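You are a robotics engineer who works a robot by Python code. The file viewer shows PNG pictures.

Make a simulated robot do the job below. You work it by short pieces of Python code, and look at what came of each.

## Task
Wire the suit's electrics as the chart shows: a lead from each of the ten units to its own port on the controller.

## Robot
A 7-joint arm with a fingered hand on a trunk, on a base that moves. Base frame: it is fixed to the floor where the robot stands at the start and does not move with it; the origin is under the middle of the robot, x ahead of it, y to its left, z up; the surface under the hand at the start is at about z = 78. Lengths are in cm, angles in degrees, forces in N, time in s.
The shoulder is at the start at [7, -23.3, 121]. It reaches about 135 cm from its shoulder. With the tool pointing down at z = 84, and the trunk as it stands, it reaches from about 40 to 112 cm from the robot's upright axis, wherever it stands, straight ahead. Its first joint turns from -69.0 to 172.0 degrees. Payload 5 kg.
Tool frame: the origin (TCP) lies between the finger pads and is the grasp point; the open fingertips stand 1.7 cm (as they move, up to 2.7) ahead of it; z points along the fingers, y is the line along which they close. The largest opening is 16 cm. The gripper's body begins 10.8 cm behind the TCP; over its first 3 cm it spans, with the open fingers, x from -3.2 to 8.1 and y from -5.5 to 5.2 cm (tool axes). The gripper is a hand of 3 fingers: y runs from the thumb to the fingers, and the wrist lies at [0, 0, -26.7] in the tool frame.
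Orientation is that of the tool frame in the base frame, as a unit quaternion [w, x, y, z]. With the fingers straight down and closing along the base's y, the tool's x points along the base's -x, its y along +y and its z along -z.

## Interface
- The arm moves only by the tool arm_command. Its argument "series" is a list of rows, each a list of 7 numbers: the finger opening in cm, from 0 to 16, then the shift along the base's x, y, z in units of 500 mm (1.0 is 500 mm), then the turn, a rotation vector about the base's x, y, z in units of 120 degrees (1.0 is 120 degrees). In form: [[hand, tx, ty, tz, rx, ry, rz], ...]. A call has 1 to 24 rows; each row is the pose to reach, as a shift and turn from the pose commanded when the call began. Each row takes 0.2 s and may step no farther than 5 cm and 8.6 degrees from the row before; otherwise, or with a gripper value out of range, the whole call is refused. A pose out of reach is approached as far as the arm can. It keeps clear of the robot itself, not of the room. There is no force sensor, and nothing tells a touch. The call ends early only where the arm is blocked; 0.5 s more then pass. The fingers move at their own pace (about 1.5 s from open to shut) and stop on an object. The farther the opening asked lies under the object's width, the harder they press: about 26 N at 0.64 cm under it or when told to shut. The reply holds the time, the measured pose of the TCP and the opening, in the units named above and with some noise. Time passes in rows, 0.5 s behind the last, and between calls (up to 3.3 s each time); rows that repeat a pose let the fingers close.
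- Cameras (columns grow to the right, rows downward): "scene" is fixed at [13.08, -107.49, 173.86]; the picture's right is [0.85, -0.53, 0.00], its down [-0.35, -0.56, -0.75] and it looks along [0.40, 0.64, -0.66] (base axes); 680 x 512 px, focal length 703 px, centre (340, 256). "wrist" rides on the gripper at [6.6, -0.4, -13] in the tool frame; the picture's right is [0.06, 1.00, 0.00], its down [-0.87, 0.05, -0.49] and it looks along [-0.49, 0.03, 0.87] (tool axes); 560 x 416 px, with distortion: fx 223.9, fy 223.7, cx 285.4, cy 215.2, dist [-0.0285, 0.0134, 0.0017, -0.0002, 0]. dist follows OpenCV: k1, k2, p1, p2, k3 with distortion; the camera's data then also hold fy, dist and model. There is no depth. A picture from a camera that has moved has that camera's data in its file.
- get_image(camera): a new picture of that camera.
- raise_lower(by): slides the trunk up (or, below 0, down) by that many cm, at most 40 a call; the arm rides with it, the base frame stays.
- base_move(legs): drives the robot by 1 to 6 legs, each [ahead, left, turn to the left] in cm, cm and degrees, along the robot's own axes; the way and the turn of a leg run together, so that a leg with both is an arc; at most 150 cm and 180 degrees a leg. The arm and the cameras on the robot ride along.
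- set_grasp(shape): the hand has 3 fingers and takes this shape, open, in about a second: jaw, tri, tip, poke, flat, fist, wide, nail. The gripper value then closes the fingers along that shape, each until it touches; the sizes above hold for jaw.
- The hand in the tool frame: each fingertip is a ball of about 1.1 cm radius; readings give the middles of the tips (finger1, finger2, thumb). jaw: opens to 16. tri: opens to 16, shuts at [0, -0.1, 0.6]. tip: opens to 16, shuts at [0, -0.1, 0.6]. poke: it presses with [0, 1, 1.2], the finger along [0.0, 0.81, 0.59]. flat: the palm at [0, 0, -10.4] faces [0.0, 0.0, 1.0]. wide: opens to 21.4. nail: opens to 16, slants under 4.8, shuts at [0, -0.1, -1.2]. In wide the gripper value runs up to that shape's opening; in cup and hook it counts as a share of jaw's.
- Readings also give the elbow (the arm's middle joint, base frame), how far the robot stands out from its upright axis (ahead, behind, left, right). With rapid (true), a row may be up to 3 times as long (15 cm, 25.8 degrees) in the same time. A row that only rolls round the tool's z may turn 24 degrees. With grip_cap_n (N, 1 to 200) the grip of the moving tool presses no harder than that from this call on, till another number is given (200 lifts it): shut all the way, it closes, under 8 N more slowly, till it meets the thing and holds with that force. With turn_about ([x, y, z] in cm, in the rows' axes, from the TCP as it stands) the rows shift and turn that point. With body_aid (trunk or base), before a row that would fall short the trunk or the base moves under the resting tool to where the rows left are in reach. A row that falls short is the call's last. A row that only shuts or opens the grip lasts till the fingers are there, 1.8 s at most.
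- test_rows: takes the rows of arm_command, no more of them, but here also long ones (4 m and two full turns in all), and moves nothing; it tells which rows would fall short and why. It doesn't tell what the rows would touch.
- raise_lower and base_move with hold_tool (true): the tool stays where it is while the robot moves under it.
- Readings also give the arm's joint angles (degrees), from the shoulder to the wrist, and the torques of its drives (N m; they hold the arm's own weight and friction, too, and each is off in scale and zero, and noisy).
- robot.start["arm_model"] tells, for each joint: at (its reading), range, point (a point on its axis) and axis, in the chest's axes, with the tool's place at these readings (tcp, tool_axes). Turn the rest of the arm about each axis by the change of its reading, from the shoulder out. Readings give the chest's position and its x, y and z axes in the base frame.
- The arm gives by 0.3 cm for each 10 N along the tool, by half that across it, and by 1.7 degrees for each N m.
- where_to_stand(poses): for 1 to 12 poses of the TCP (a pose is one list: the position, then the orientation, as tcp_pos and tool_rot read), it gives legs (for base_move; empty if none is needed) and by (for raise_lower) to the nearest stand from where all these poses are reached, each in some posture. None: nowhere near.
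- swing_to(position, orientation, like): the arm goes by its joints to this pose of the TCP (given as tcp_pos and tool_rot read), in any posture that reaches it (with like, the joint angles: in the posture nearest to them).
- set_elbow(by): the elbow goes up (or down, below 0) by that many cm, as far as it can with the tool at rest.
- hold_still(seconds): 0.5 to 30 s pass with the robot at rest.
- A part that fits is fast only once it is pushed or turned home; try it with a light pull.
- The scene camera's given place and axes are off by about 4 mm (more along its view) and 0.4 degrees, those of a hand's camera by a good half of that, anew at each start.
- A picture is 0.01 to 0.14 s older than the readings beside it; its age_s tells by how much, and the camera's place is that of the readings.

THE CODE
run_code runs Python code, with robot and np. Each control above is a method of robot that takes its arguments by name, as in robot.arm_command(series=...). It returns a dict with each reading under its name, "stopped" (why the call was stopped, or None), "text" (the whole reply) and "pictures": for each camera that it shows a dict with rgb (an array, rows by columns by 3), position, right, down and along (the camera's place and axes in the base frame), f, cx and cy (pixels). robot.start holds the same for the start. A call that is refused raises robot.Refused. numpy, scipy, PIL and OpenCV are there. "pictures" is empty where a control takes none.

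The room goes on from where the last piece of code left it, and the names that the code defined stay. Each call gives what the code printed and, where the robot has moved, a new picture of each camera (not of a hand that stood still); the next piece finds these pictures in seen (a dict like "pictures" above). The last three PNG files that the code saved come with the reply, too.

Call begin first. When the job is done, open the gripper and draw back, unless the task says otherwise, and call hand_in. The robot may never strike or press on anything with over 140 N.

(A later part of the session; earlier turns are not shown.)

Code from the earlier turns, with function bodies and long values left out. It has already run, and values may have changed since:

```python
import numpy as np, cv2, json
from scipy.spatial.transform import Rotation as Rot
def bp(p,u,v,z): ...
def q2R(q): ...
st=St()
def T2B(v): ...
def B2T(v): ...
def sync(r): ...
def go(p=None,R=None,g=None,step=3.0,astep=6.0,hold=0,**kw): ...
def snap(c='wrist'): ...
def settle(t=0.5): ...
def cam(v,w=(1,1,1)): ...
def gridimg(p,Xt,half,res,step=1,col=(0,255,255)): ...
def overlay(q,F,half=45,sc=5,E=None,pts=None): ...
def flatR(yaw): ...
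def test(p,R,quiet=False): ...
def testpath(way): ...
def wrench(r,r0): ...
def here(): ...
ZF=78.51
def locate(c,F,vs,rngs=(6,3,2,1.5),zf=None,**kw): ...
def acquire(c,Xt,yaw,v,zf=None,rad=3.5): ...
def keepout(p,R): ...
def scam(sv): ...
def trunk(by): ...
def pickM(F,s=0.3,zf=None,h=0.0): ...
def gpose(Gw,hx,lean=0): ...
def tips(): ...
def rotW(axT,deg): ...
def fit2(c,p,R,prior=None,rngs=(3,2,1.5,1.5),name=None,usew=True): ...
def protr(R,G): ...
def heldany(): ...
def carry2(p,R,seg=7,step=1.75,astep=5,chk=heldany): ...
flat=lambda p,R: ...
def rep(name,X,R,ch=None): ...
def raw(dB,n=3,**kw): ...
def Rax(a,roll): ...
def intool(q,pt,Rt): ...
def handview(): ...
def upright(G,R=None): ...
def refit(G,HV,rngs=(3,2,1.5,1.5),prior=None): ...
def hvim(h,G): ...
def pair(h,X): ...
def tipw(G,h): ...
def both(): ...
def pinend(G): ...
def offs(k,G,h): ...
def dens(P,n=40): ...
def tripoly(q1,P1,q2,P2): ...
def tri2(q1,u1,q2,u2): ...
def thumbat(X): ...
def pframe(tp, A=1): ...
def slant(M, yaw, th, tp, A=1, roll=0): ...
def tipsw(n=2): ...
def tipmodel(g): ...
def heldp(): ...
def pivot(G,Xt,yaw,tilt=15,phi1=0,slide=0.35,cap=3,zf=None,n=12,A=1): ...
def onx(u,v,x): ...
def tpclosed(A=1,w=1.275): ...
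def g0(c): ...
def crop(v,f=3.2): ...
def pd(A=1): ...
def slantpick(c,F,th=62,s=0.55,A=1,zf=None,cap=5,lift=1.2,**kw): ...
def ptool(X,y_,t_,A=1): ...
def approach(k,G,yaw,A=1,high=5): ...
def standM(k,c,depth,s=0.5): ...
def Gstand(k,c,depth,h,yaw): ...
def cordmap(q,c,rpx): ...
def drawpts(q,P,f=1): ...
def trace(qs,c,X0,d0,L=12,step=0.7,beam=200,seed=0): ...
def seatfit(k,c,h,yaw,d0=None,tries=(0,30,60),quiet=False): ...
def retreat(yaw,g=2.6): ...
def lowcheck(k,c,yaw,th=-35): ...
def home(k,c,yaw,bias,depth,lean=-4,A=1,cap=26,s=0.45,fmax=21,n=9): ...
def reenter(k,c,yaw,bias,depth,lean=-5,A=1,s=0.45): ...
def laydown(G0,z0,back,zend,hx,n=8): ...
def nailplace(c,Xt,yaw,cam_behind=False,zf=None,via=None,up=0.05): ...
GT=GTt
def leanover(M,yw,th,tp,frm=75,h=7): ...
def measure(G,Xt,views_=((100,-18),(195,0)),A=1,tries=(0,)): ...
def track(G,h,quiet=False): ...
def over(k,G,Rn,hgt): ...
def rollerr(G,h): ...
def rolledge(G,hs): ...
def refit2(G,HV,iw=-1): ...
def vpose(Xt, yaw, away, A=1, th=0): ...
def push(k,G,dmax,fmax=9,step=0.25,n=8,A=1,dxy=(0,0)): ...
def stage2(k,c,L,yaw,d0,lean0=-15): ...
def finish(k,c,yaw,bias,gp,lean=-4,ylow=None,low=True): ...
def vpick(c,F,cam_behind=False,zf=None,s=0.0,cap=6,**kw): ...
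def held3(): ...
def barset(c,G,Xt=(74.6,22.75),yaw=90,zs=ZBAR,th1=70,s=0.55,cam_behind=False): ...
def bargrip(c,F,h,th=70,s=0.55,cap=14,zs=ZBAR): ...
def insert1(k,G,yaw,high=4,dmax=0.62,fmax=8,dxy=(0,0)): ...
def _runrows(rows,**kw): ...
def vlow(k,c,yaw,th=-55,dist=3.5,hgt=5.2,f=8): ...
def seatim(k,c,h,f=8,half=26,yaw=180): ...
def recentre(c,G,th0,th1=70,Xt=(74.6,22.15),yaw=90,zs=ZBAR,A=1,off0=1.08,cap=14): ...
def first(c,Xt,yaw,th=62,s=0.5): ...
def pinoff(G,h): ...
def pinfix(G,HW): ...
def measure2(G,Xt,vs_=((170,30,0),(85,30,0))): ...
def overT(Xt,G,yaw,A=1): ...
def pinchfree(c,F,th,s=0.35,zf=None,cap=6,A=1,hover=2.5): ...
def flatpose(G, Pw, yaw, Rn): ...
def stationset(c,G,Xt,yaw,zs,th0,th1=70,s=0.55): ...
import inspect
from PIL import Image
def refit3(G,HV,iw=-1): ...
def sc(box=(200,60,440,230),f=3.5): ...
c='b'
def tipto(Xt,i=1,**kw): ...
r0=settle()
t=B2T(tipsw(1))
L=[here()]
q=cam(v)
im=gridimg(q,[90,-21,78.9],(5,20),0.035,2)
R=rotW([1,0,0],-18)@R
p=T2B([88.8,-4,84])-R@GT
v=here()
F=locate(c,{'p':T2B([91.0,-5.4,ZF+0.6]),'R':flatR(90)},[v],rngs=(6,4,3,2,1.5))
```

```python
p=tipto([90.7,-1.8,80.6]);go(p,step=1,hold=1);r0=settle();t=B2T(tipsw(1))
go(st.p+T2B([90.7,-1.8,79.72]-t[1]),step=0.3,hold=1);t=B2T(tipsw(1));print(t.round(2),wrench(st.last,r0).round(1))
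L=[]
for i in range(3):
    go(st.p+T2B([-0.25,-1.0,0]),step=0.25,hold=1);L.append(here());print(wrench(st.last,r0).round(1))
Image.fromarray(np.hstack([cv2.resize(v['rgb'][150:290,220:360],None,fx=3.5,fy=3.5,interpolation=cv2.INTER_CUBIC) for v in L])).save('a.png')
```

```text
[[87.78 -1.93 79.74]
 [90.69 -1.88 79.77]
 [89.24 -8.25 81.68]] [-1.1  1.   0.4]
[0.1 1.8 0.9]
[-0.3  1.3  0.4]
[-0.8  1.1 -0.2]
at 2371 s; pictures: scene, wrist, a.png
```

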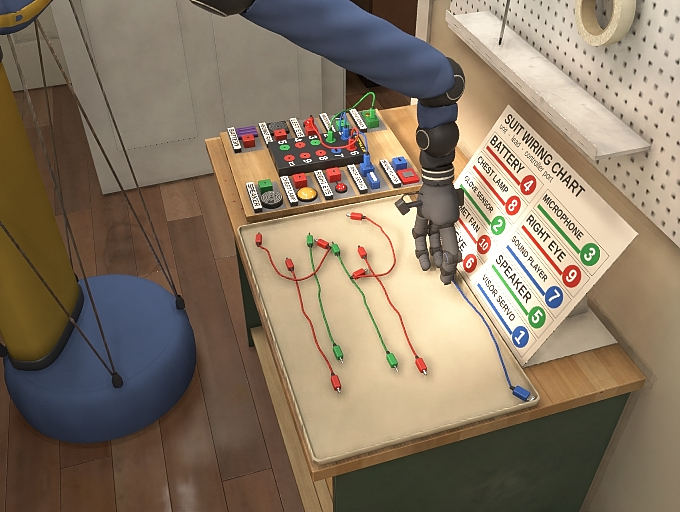

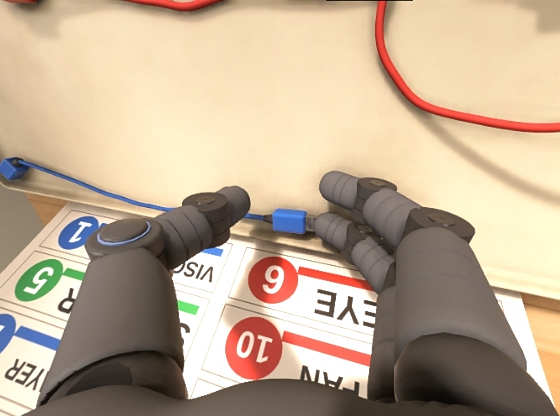

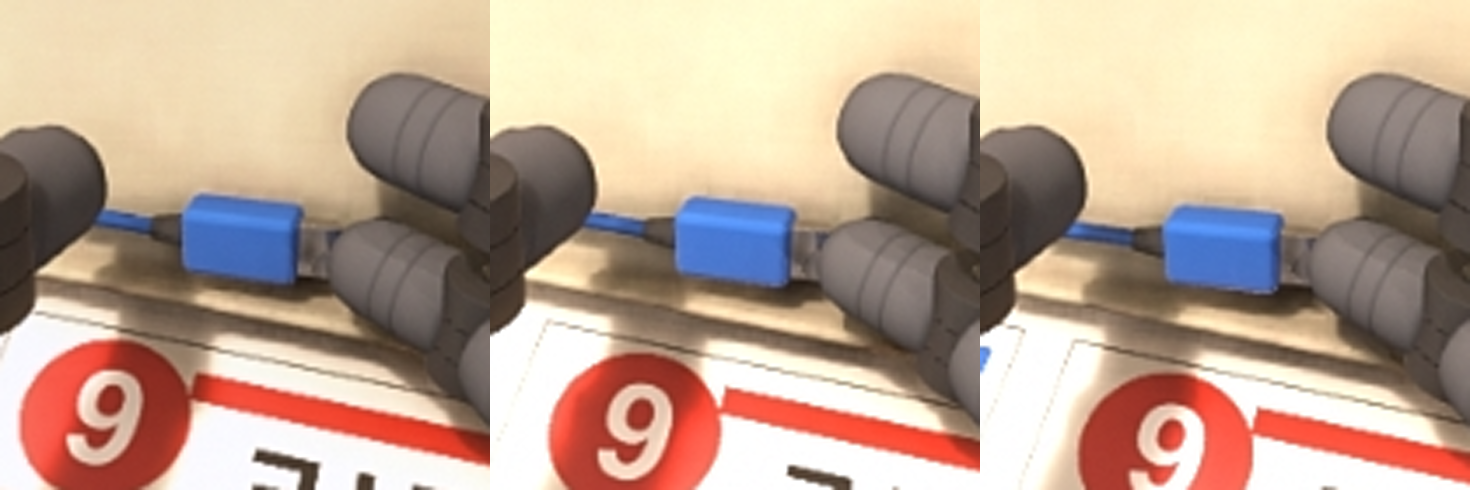

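```python
L=[]
for d in ([-0.6,-0.25],[-0.6,-0.3]):
    go(st.p+T2B([*d,0]),step=0.2,hold=1);L.append(here());print(wrench(st.last,r0).round(1))
v=L[-1];F=locate(c,{'p':T2B([90.3,-8.6,ZF+0.6]),'R':flatR(110)},[v],rngs=(9,6,4,3,2,1.5))
Image.fromarray(np.hstack([cv2.resize(v['rgb'][150:290,220:360],None,fx=3.5,fy=3.5,interpolation=cv2.INTER_CUBIC) for v in L]+[sc((470,340,568,438),5)])).save('a.png')
```

```text
[0.1 1.  0.4]
[0.  2.  2.4]
c [90.647 -8.098 79.051] yaw 97.2 pitch 0.3 roll 0.2 n [115] mad 0.16
at 2374 s; pictures: scene, wrist, a.png
```

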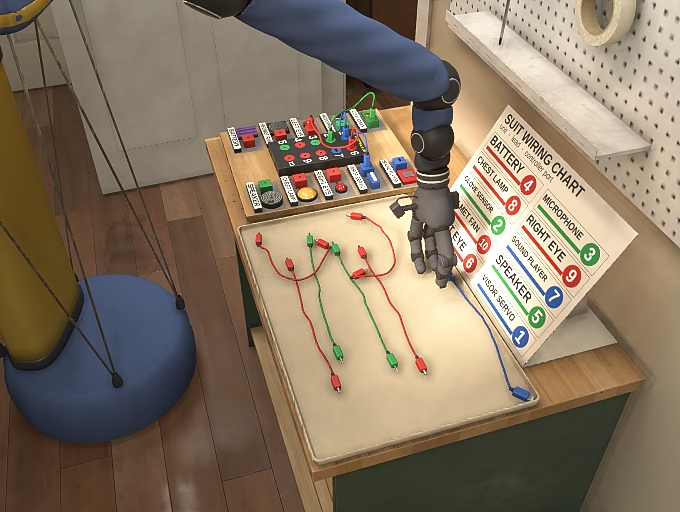

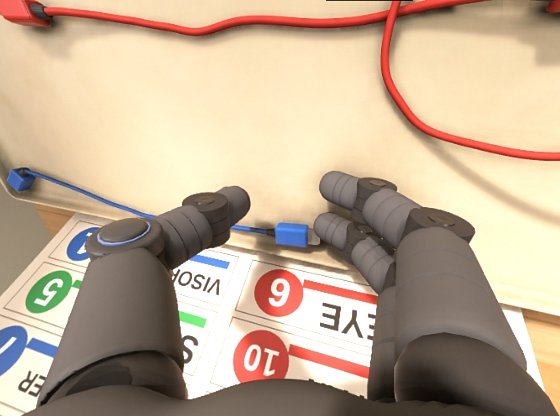

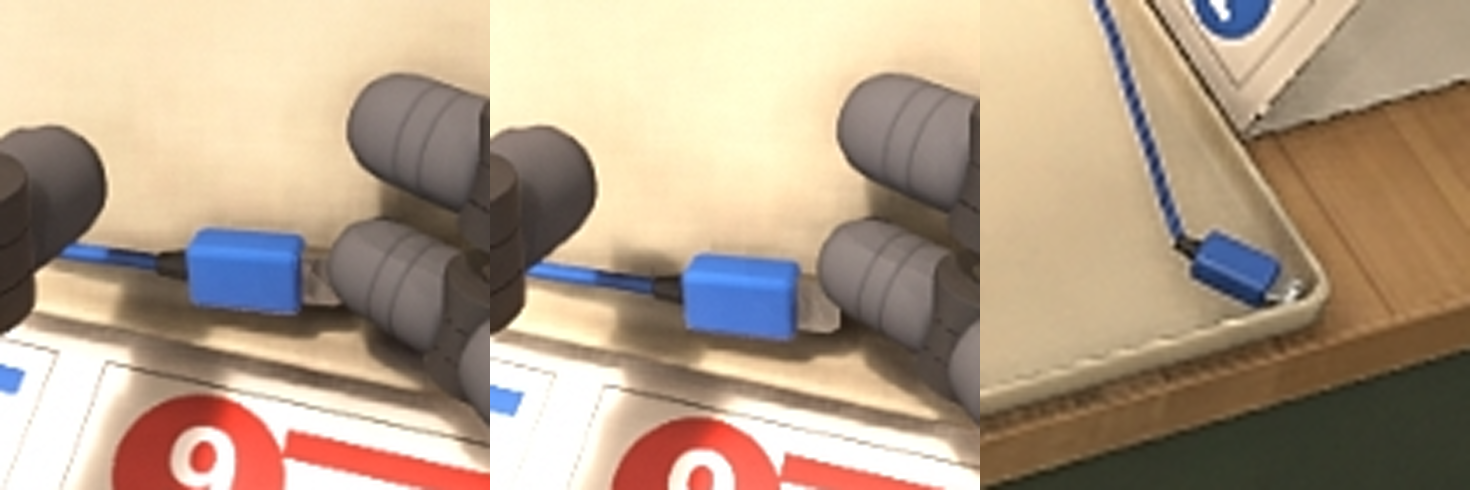

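```python
go(st.p+T2B([0,0.5,4]),step=1.2)
p,R=gpose(T2B([87,-30,86]),180);print(testpath([(p,R)]),testpath([(p,R),gpose(T2B([90,-35,79.7]),180)]));go(p,R,g=9,hold=1);v=here();q=cam(v);print(B2T(q['position']))
im=gridimg(q,[90,-28,78.9],(6,15),0.025,1);Image.fromarray(np.rot90(im)).save('a.png')
```

```text
would fall short: row 2 (row 2: the arm is stretched; short by 7.3 cm and 0.0 degrees; the last pose is in reach with the trunk moved by -25.0 cm; with body_aid the robot looks for a place from which the rows are in reach)
fingertips at the last pose, as now bent (base frame): [[76.8, -54.2, 79.8], [79.7, -55.0, 79.8], [76.4, -61.1, 79.7]]
True False
[ 80.505 -30.979  99.476]
at 2381 s; pictures: scene, wrist, a.png
```

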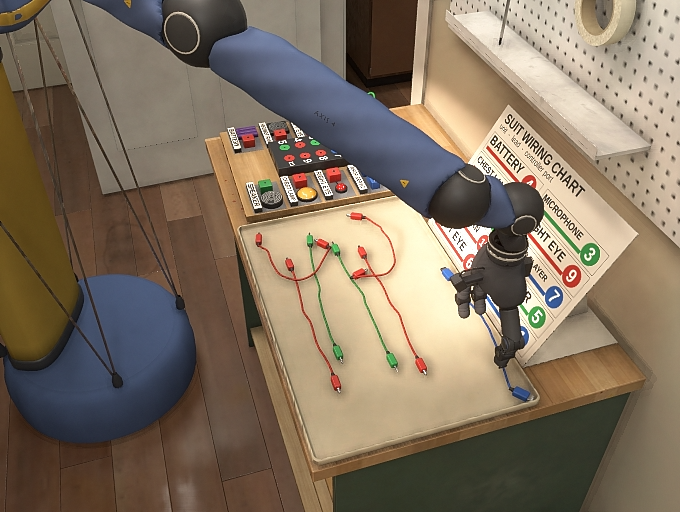

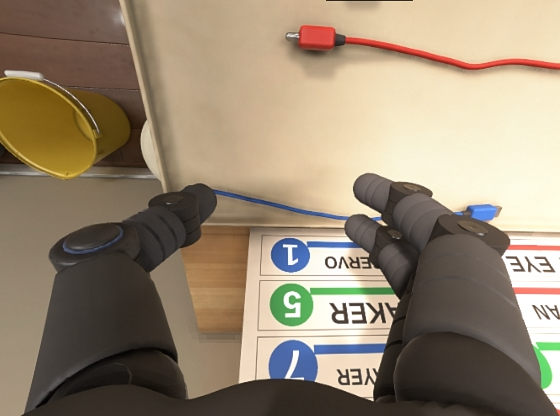

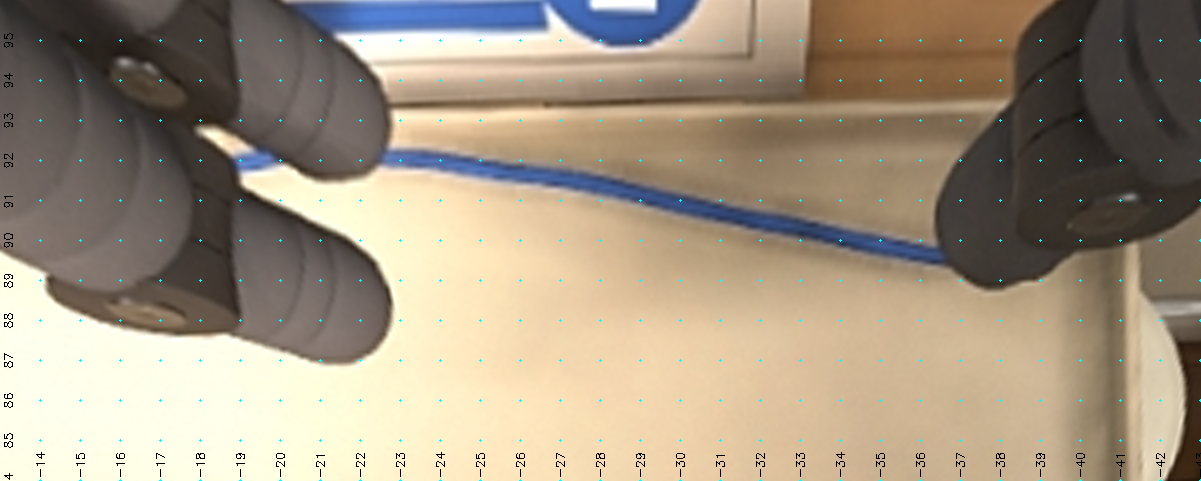

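```python
R=rotW([1,0,0],-27)@gpose(np.zeros(3),180)[1];tp_=tipmodel(3.0)
f2=lambda X:T2B(X)-R@tp_[1]
way=[(f2([91.3,-34.5,84]),R),(f2([91.3,-34.5,79.75]),R),(f2([88,-32,79.75]),R),(f2([85.5,-16,79.75]),R)]
ok=testpath(way);print(ok,[keepout(*w_) for w_ in way])
if ok:
    go(way[0][0],R,g=3,hold=1);go(f2([91.3,-34.5,81.2]),step=1,hold=1);v=here();q=cam(v);print(B2T(tipsw(1)).round(2))
    Image.fromarray(np.rot90(gridimg(q,[90,-35,78.9],(6,8),0.02,1))).save('a.png')
```

```text
would fall short: row 2 (row 2: the arm is stretched; short by 1.7 cm and 0.0 degrees; another posture of the arm reaches the last pose; with body_aid the robot looks for a place from which the rows are in reach)
fingertips at the last pose, as now bent (base frame): [[75.9, -35.1, 78.5], [78.8, -35.9, 78.5], [74.6, -45.2, 83.2]]
False [None, None, None, None]
at 2381 s; pictures: scene, wrist
```

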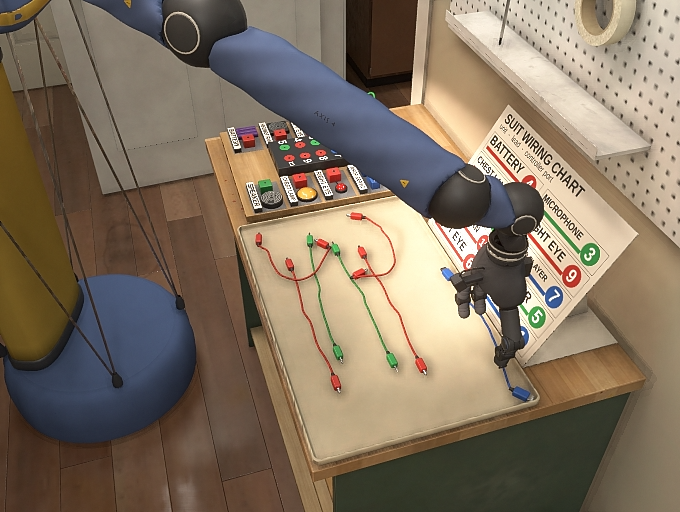

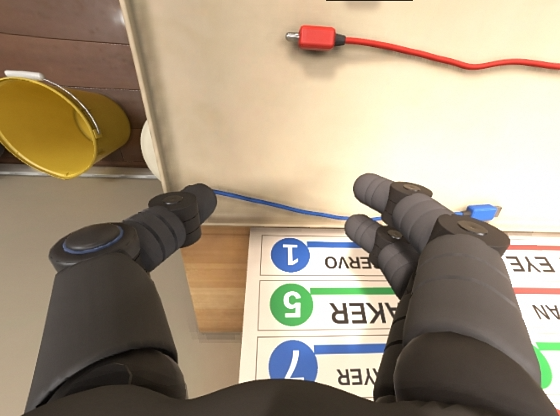

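```python
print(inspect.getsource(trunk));print(st.last['text'][-700:])
go(f2([88,-27,88]),R,g=3)
r=trunk(-10);print(st.last['text'][-700:])
ok=testpath(way);print(ok)
```

```text
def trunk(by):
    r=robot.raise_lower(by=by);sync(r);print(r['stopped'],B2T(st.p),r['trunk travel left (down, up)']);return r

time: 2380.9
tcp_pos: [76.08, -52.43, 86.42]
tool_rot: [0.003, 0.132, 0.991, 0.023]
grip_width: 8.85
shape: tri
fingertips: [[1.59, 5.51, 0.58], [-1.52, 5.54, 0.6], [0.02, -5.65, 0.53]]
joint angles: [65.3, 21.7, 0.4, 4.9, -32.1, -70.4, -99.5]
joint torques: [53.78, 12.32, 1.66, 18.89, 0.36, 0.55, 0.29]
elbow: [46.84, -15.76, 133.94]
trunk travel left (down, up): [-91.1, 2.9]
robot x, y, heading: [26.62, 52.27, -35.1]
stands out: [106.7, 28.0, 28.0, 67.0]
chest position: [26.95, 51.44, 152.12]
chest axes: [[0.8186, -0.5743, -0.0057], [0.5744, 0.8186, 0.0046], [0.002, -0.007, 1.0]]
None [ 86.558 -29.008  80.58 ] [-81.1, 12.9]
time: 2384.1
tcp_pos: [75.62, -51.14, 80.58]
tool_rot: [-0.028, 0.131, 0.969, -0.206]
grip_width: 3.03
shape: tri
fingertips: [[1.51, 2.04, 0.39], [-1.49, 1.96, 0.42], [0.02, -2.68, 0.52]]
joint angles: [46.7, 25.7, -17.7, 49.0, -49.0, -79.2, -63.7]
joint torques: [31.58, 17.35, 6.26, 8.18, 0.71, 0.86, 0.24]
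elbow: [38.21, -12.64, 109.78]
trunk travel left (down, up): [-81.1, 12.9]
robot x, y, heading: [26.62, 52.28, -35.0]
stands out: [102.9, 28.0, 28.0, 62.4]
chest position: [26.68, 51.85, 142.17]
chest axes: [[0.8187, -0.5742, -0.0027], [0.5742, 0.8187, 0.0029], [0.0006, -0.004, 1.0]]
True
at 2384 s; pictures: scene, wrist
```

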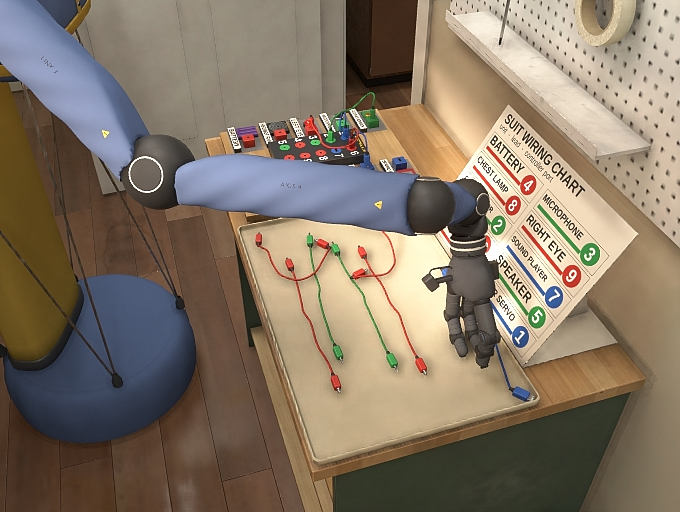

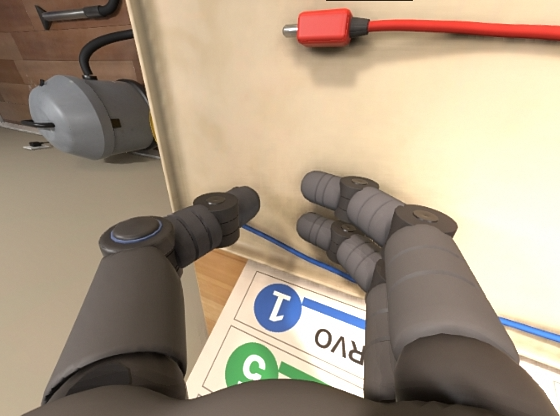

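```python
rp=st.last;go(st.p+[0,0,1.0],step=1,hold=1);r1=settle();go(st.p+[0,0,3],step=1.5,hold=1);r2=settle()
print(wrench(rp,r2).round(1),wrench(r1,r2).round(1),tips(),B2T(tipsw(1)).round(2))
```

```text
[-1.7  5.2 18. ] [-0.4 -3.4 10.2] [[1.55, 2.61, 0.74], [-1.47, 2.52, 0.69], [0.02, -2.68, 0.52]] [[ 84.97 -27.03  82.12]
 [ 87.99 -27.09  82.2 ]
 [ 86.52 -31.76  84.5 ]]
at 2388 s; pictures: scene, wrist
```

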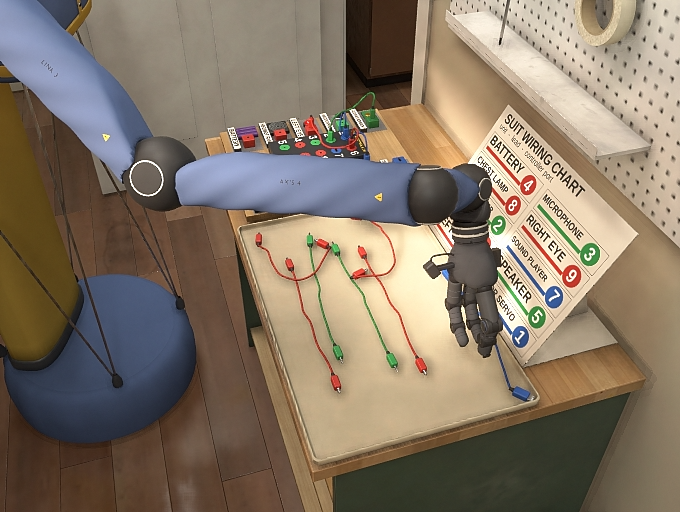

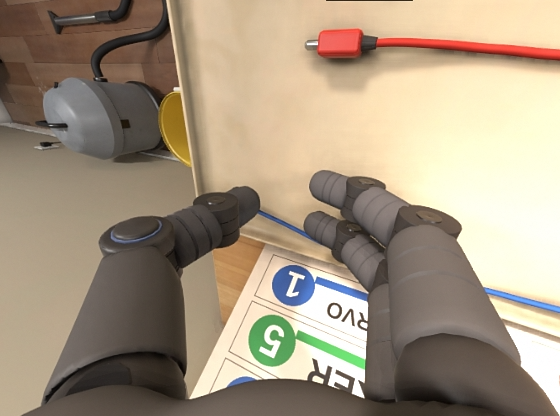

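```python
print(B2T(st.p)); rs=[settle() for i in range(3)]; sync(rs[-1]); st.p=np.mean([r_['tcp_pos'] for r_ in rs],0); print(B2T(st.p),st.g)
go(f2([91.3,-34.5,83]),R,g=3,hold=1);go(f2([91.3,-34.5,81.2]),step=1,hold=1);v=here();q=cam(v);print(B2T(tipsw(1)).round(2))
Image.fromarray(np.rot90(gridimg(q,[90,-35,78.9],(6,8),0.02,1))).save('a.png')
```

```text
[ 86.558 -29.008  84.58 ]
[ 86.507 -29.126  83.57 ] 3
[[ 88.17 -34.67  81.06]
 [ 91.19 -34.74  81.14]
 [ 89.69 -39.4   83.44]]
at 2393 s; pictures: scene, wrist, a.png
```

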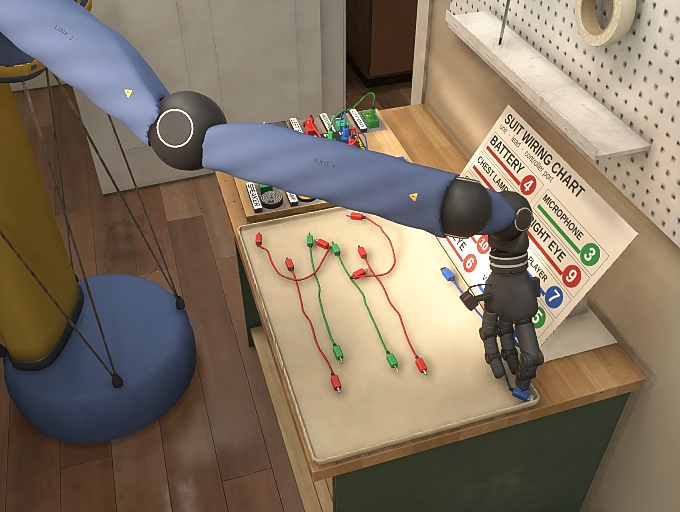

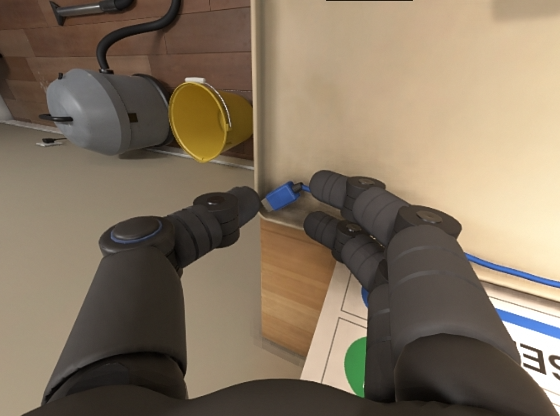

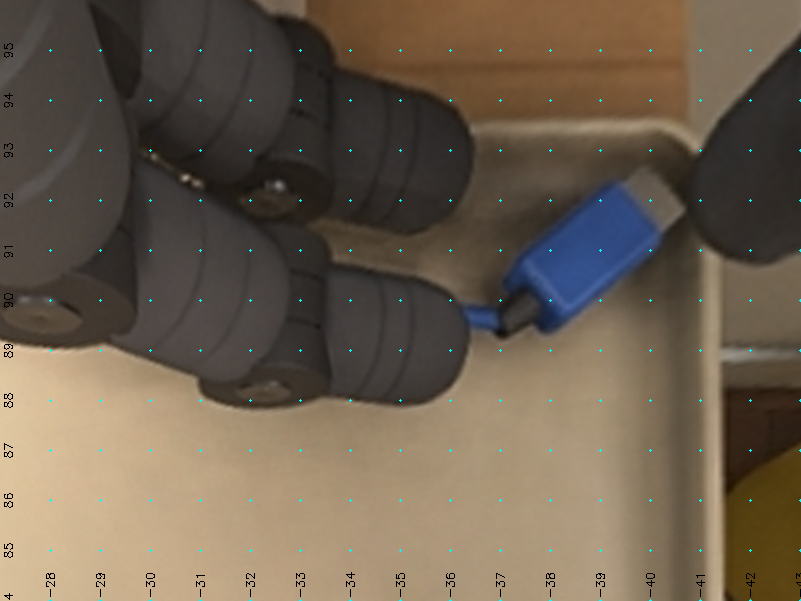

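```python
r0=settle();t=B2T(tipsw(1));go(st.p+T2B([91.35,-34.5,79.78]-t[1]),step=0.35,hold=1);t=B2T(tipsw(1));print(t.round(2),wrench(st.last,r0).round(1))
go(st.p+T2B([-3,1.5,0]),step=0.5,hold=1);v1=here();print(B2T(tipsw(1)).round(2),wrench(st.last,r0).round(1));Image.fromarray(sc((420,240,560,420),4)).save('a.png')
```

```text
[[ 88.36 -34.3   79.71]
 [ 91.38 -34.36  79.79]
 [ 89.89 -39.03  82.09]] [ 0.1 -0.5 -1.8]
[[ 85.43 -32.83  79.69]
 [ 88.54 -32.89  79.8 ]
 [ 86.95 -37.56  82.07]] [-0.2  2.7  2.9]
at 2399 s; pictures: scene, wrist, a.png
```

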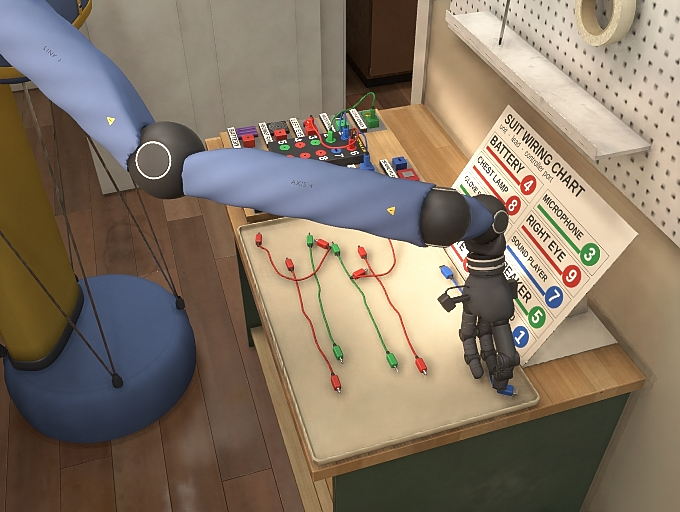

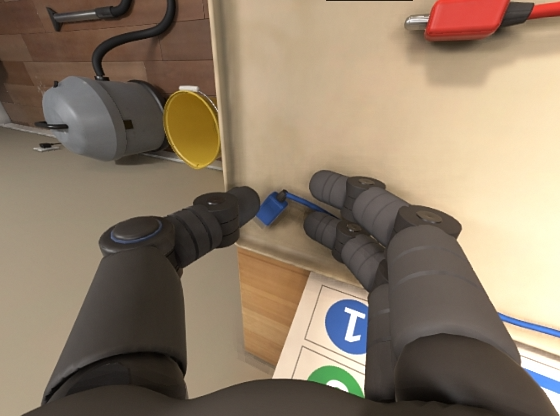

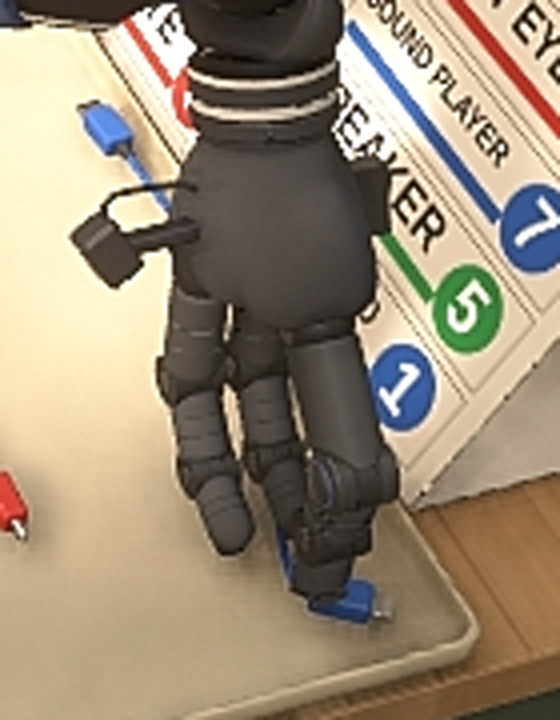

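```python
go(st.p+T2B([-1.5,7,0.05]),step=0.8,hold=1);i1=sc((400,220,560,420),3.5);print(B2T(tipsw(1))[1].round(2))
go(st.p+T2B([-1,8,0]),step=0.8,hold=1);i2=sc((400,220,560,420),3.5);print(B2T(tipsw(1))[1].round(2))
go(st.p+T2B([-1.5,3,0]),step=0.6,hold=1);i3=sc((400,220,560,420),3.5);print(B2T(tipsw(1))[1].round(2))
Image.fromarray(np.hstack([i1,i2,i3])).save('a.png')
```

```text
[ 86.88 -25.7   79.85]
[ 85.94 -17.8   79.85]
[ 84.42 -14.8   79.86]
at 2407 s; pictures: scene, wrist, a.png
```

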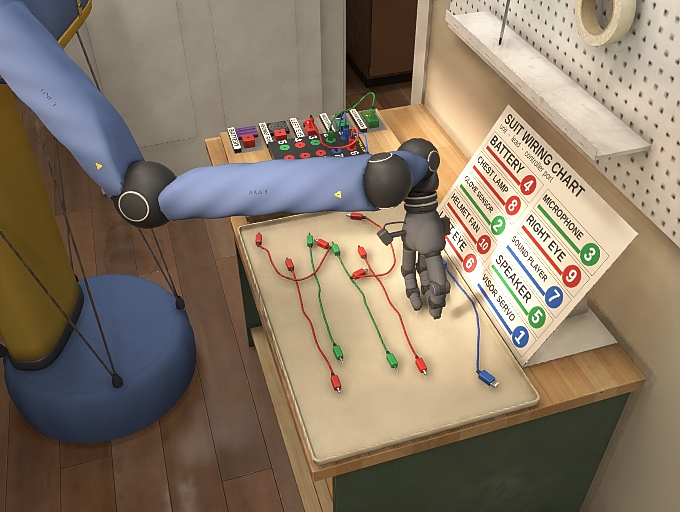

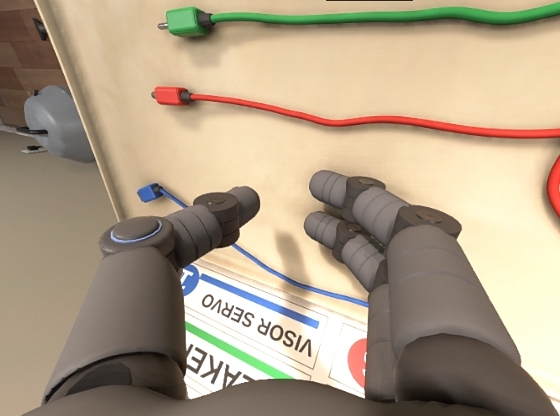

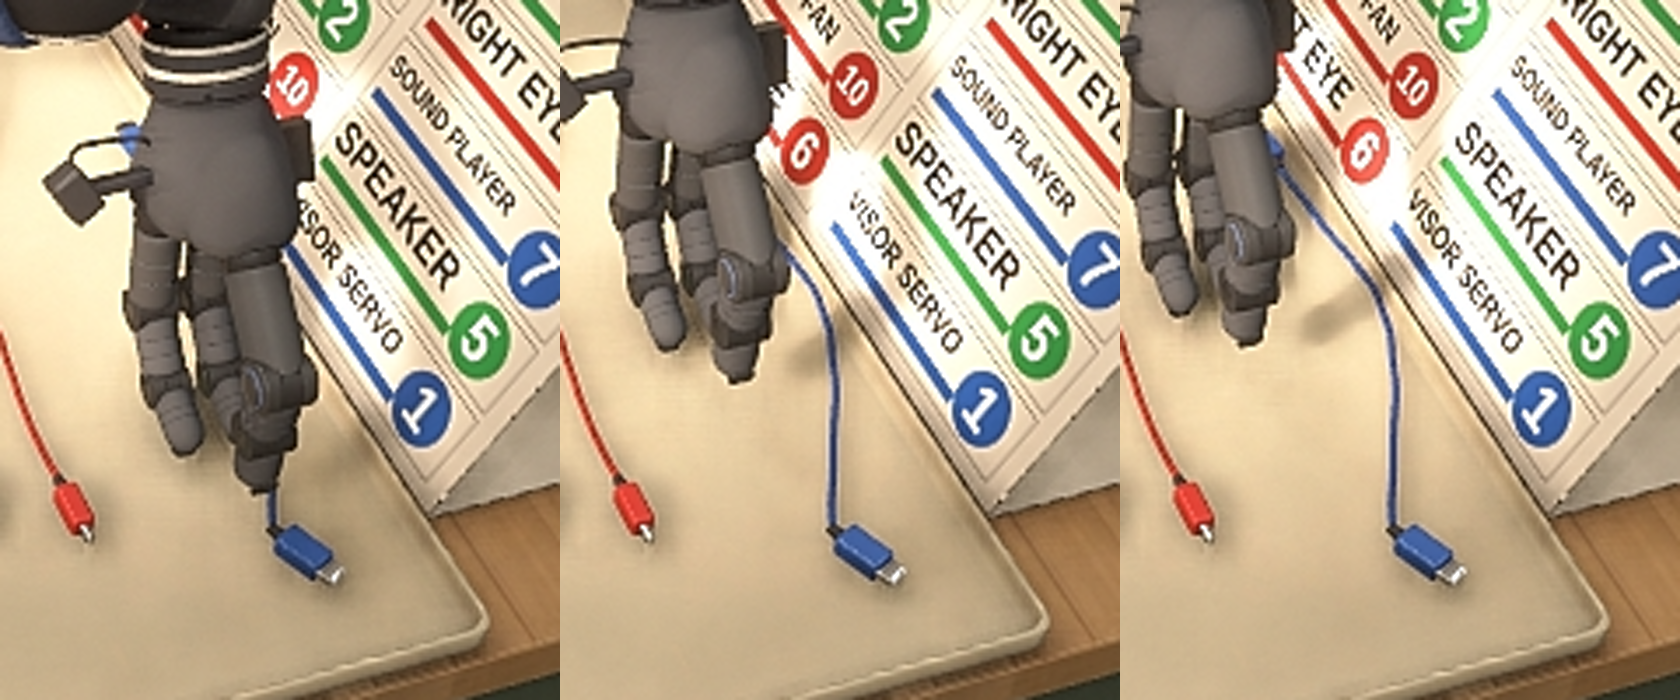

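```python
go(st.p+[0,0,5],step=1.5)
X_=B2T(bp(scam(snap('scene')),488,378,79.1));print(X_)
p,R=gpose(T2B([X_[0]-1.5,X_[1]+2.5,85]),130);print(testpath([(p,R)]),testpath([gpose(T2B([X_[0],X_[1],79.5]),130)]));go(p,R,g=2.4,hold=1);v=here()
F=acquire(c,X_[:2],-50,v);Image.fromarray(overlay(cam(v),F,45,6)).save('a.png')
```

```text
[ 87.015 -34.21   79.1  ]
True True
c [ 86.747 -33.824  79.093] yaw -64.2 pitch -1.3 roll 1.9 n [102] mad 0.10
at 2412 s; pictures: scene, wrist, a.png
```

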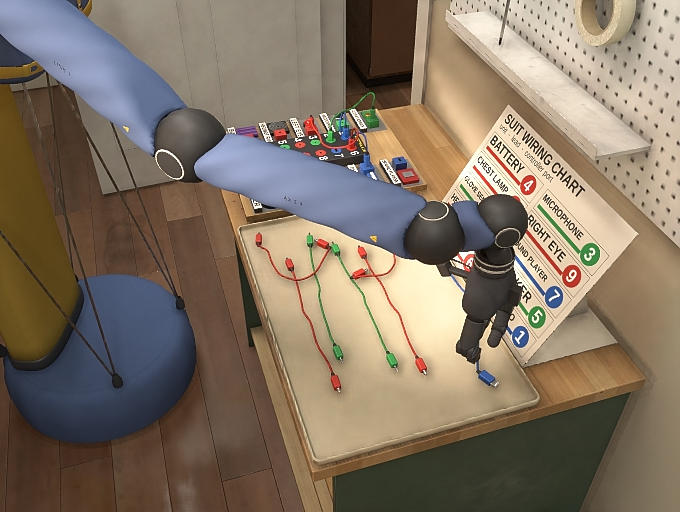

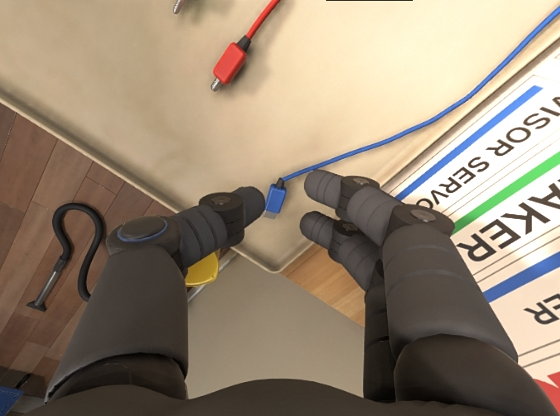

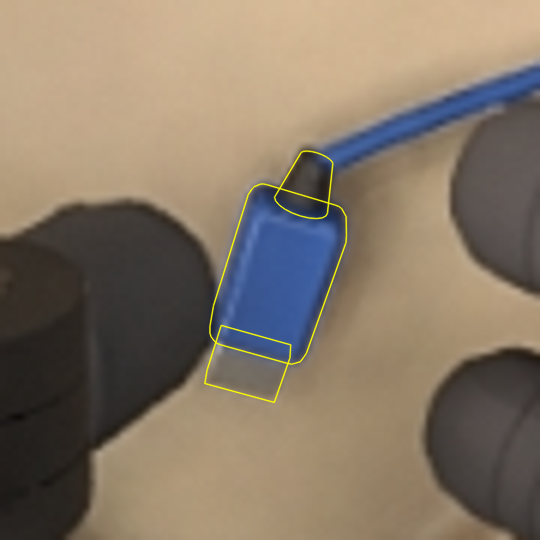

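```python
Xh=T2B([85.5,-32.5,85]);way=[gpose(Xh,y_) for y_ in (180,240,296)];print(testpath(way))
for w_ in way: go(*w_)
print(test(*gpose(pickM(F,0),296)))
G,L=vpick(c,F);Image.fromarray(np.hstack([crop(v) for v in L])).save('a.png');print(held3(),st.last['joint angles'])
```

```text
would fall short: row 3 (row 3: joint 7 at its end (1 is at the shoulder); short by 0.1 cm and 24.0 degrees; another posture of the arm reaches the last pose; with body_aid the robot looks for a place from which the rows are in reach)
fingertips at the last pose, as now bent (base frame): [[71.5, -56.2, 85.0], [71.0, -53.2, 85.1], [75.9, -53.8, 85.0]]
False
would fall short: row 1 (row 1: joint 4, 7 at its end (1 is at the shoulder); short by 4.8 cm and 0.0 degrees; another posture of the arm reaches the last pose; with body_aid the robot looks for a place from which the rows are in reach)
fingertips at the last pose, as now bent (base frame): [[71.8, -56.8, 79.7], [72.3, -53.8, 79.8], [76.7, -56.1, 79.7]]
False
STOP None err 3.3305746017961515
time: 2421.0
tcp_pos: [73.46, -54.14, 85.37]
tool_rot: [-0.014, -0.646, 0.763, 0.014]
grip_width: 2.22
shape: tri
fingertips: [[1.52, 2.3, 0.7], [-1.55, 2.18, 0.6], [0.02, -2.38, 0.45]]
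joint angles: [72.6, 25.1, -16.4, 3.1, -60.3, -65.5, -167.4]
joint torques: [53.28, 12.05, 2.16, 16.98, 0.22, 0.34, 0.1]
elbow: [46.77, -18.0, 129.93]
out of reach, approached as far as the arm can: row 1 (row 1: joint 4, 7 at its end (1 is at the shoulder); short by 1.4 cm and 0.0 degrees)
joints allow a turn about the tool's z of: [340.0, 0.0]
trunk travel left (down, up): [-81.1, 12.9]
robot x, y, heading: [26.62, 52.27, -35.1]
stands out: [107.3, 28.0, 28.0, 72.6]
chest position: [26.94, 51.46, 141.8]
chest axes: [[0.8187, -0.5743, -0.0057], [0.5743, 0.8186, 0.0048], [0.0019, -0.0072, 1.0]]
Traceback (most recent call last):
  File "code234", line 3, in vpick
    p,R=gpose(pickM(F,s,zf),yawof(F['R'])+fl);go(p+[0,0,2.5],R,g=w+0.65,hold=2,grip_cap_n=cap);v=here();F=locate(c,F,[v],rngs=(3,2,1.5),zf=zf,**kw)
                                              ~~^^^^^^^^^^^^^^^^^^^^^^^^^^^^^^^^^^^^^^^^^^^^^^
  File "code3", line 46, in go
    return runrows(rows,**kw)
  File "code55", line 17, in runrows
    return _runrows(rows,**kw)
  File "code241", line 10, in _runrows
    print('STOP',r['stopped'],'err',e); print(r['text']); st.lost=(st.p.copy(),st.R.copy()); sync(r); raise RuntimeError('stopped')
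                                                                                                      ^^^^^^^^^^^^^^^^^^^^^^^^^^^^^
RuntimeError: stopped
at 2421 s; pictures: scene, wrist
```

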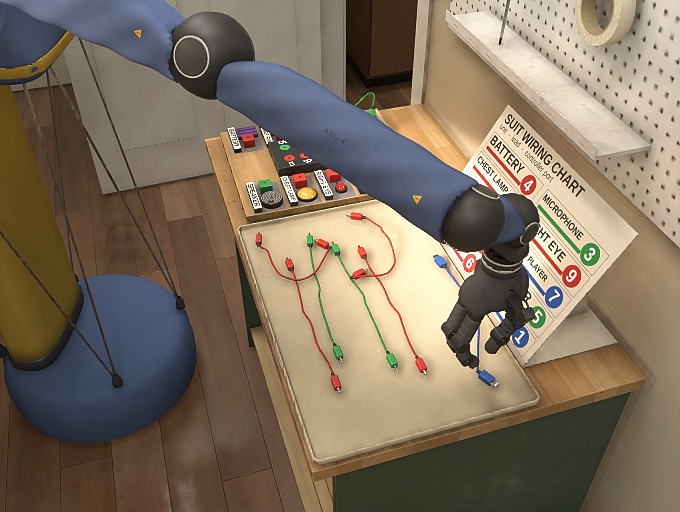

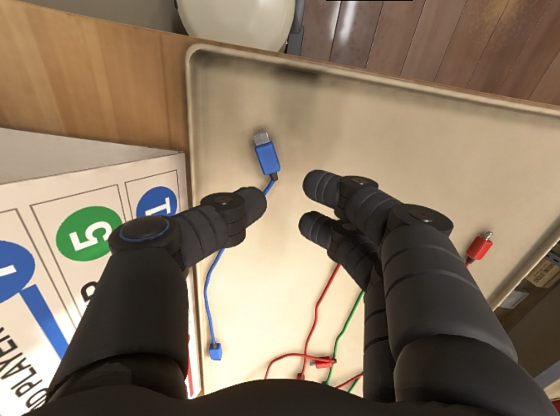

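```python
def resync():
    rs=[settle() for i in range(3)];o=st.p.copy();sync(rs[-1]);st.p=np.mean([r_['tcp_pos'] for r_ in rs],0);st.R=Rot.from_matrix([q2R(r_['tool_rot']) for r_ in rs]).mean().as_matrix();print('resync',B2T(st.p-o).round(2))
go(*gpose(T2B([83,-27,88]),240));resync()
go(*gpose(T2B([86.5,-8,86]),180),g=5,hold=1);v=here();q=cam(v)
F2=acquire(c,np.array([90.5,-5.5]),90,v)
Image.fromarray(np.rot90(gridimg(q,[89,-12,78.9],(6,15),0.025,1))).save('a.png')
```

```text
resync [0.11 0.01 0.05]
c [90.682 -4.169 79.101] yaw 97.6 pitch 0.2 roll -0.2 n [72] mad 0.06
at 2429 s; pictures: scene, wrist, a.png
```

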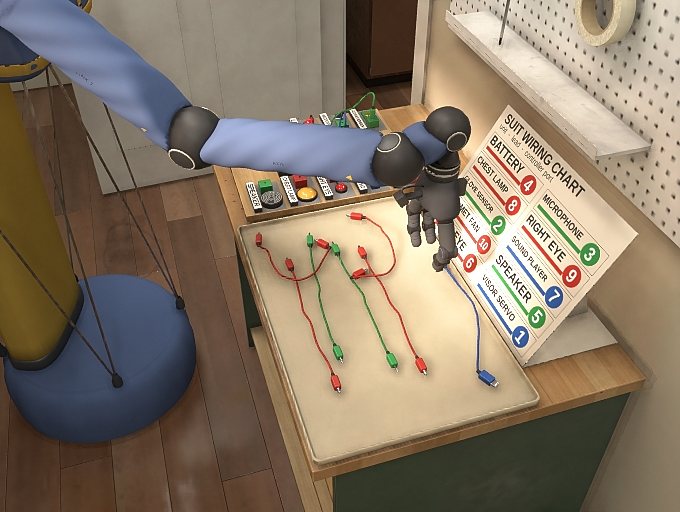

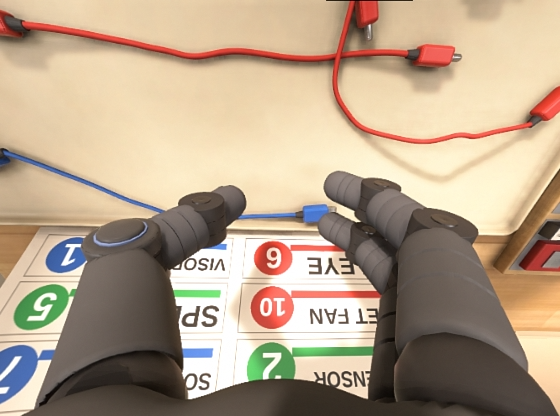

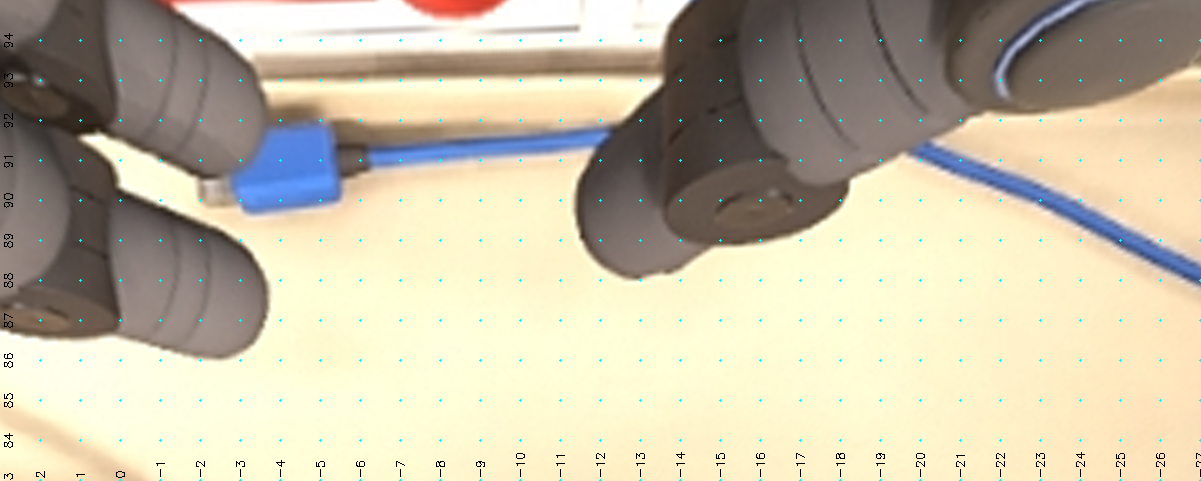

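```python
def trunk2(by):
    r=robot.raise_lower(by=by,hold_tool=True);st.last=r;print(r['stopped'],B2T(np.array(r['tcp_pos'])-st.p).round(2),r['trunk travel left (down, up)']);resync()
go(*gpose(T2B([84,-26,90]),200),g=2.6)
trunk2(-12)
for y_ in (260,270,280,290):
    print(y_,testpath([gpose(T2B([85,-31,87]),230),gpose(T2B([86.7,-33.8,84]),y_),gpose(T2B([86.7,-33.8,79.4]),y_)]))
```

```text
None [-0.14 -0.1  -0.01] [-73.0, 21.0]
resync [-0.22 -0.04 -0.03]
260 True
would fall short: row 3 (row 3: joint 4, 7 at its end (1 is at the shoulder); short by 3.5 cm and 0.0 degrees; another posture of the arm reaches the last pose; with body_aid the robot looks for a place from which the rows are in reach)
fingertips at the last pose, as now bent (base frame): [[71.8, -56.6, 79.4], [72.6, -53.8, 79.4], [76.8, -56.5, 79.3]]
270 False
would fall short: row 2, 3 (row 2: joint 7 at its end (1 is at the shoulder); short by 0.5 cm and 6.0 degrees; another posture of the arm reaches the last pose; with body_aid the robot looks for a place from which the rows are in reach)
fingertips at the last pose, as now bent (base frame): [[72.0, -57.1, 79.4], [72.3, -54.1, 79.4], [76.9, -56.1, 79.3]]
280 False
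would fall short: row 2, 3 (row 2: joint 4, 7 at its end (1 is at the shoulder); short by 1.0 cm and 12.0 degrees; another posture of the arm reaches the last pose; with body_aid the robot looks for a place from which the rows are in reach)
fingertips at the last pose, as now bent (base frame): [[72.3, -57.5, 79.4], [72.0, -54.5, 79.4], [76.9, -55.7, 79.3]]
290 False
at 2435 s; pictures: scene, wrist
```

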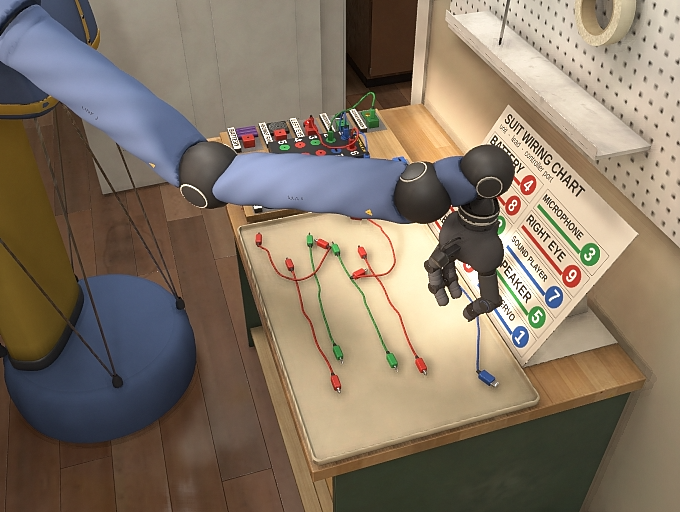

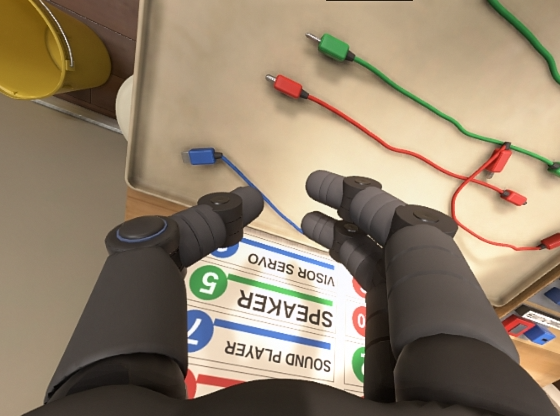

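```python
way=[gpose(T2B([86,-32,86]),150),gpose(T2B([86.7,-33.8,83]),116),gpose(T2B([86.7,-33.8,79.4]),116),gpose(T2B([83,-35,85]),80),gpose(T2B([69,-35,88]),70)]
assert testpath(way)
go(*way[0]);go(*way[1])
G,L=vpick(c,F,cam_behind=True);Image.fromarray(np.hstack([crop(v) for v in L])).save('a.png');print(held3())
```

```text
c [ 86.667 -33.844  79.078] yaw -63.9 pitch -0.1 roll 2.5 n [130] mad 0.08
Fz 7.1 [[1.48, 1.61, 0.63], [-1.43, 1.52, 0.58], [-0.03, -1.83, 0.27]]
[[1.48, 1.61, 0.63], [-1.43, 1.52, 0.58], [-0.03, -1.83, 0.27]]
True
at 2446 s; pictures: scene, wrist, a.png
```

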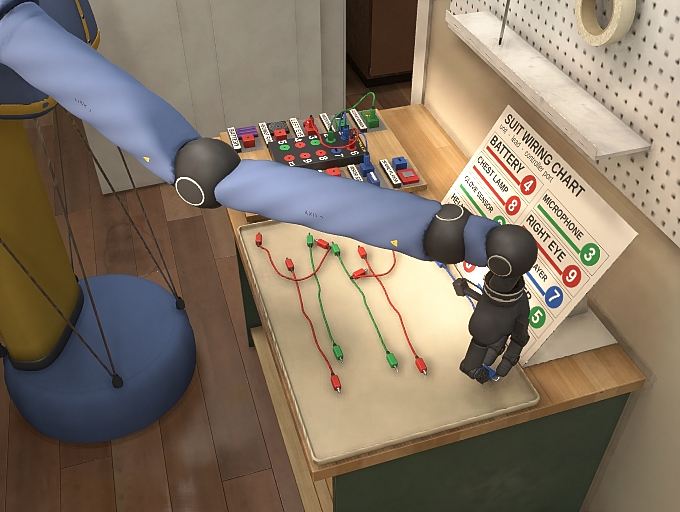

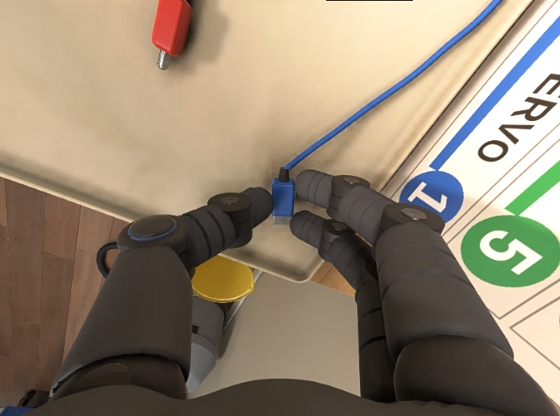

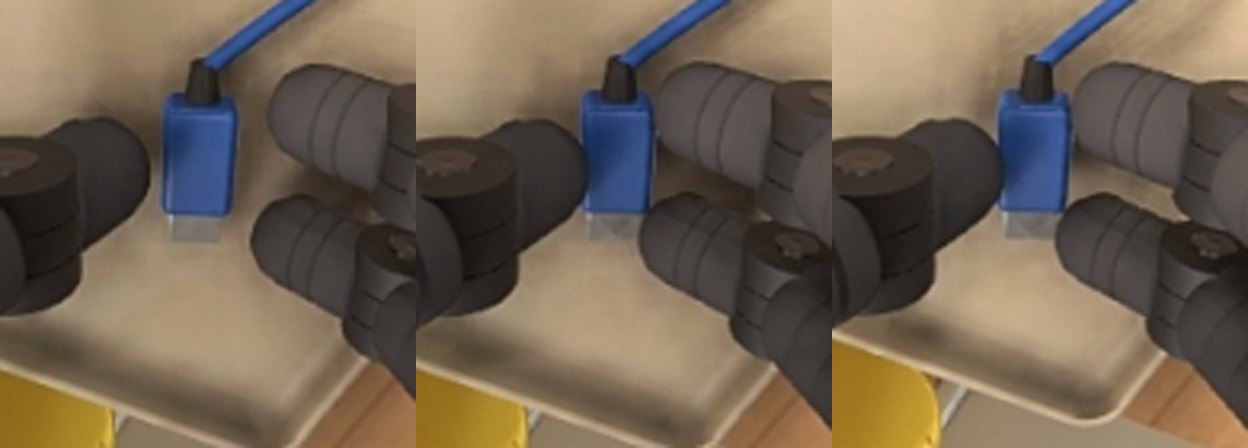

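```python
carry2(*gpose(T2B([83,-33,86]),85),chk=held3);carry2(*gpose(T2B([70,-34.5,87]),70),step=1.2,chk=held3);print(tips())
Image.fromarray(sc((330,220,560,440),3.5)).save('a.png')
```

```text
[[1.48, 1.61, 0.63], [-1.43, 1.52, 0.58], [-0.03, -1.83, 0.27]]
at 2451 s; pictures: scene, wrist, a.png
```

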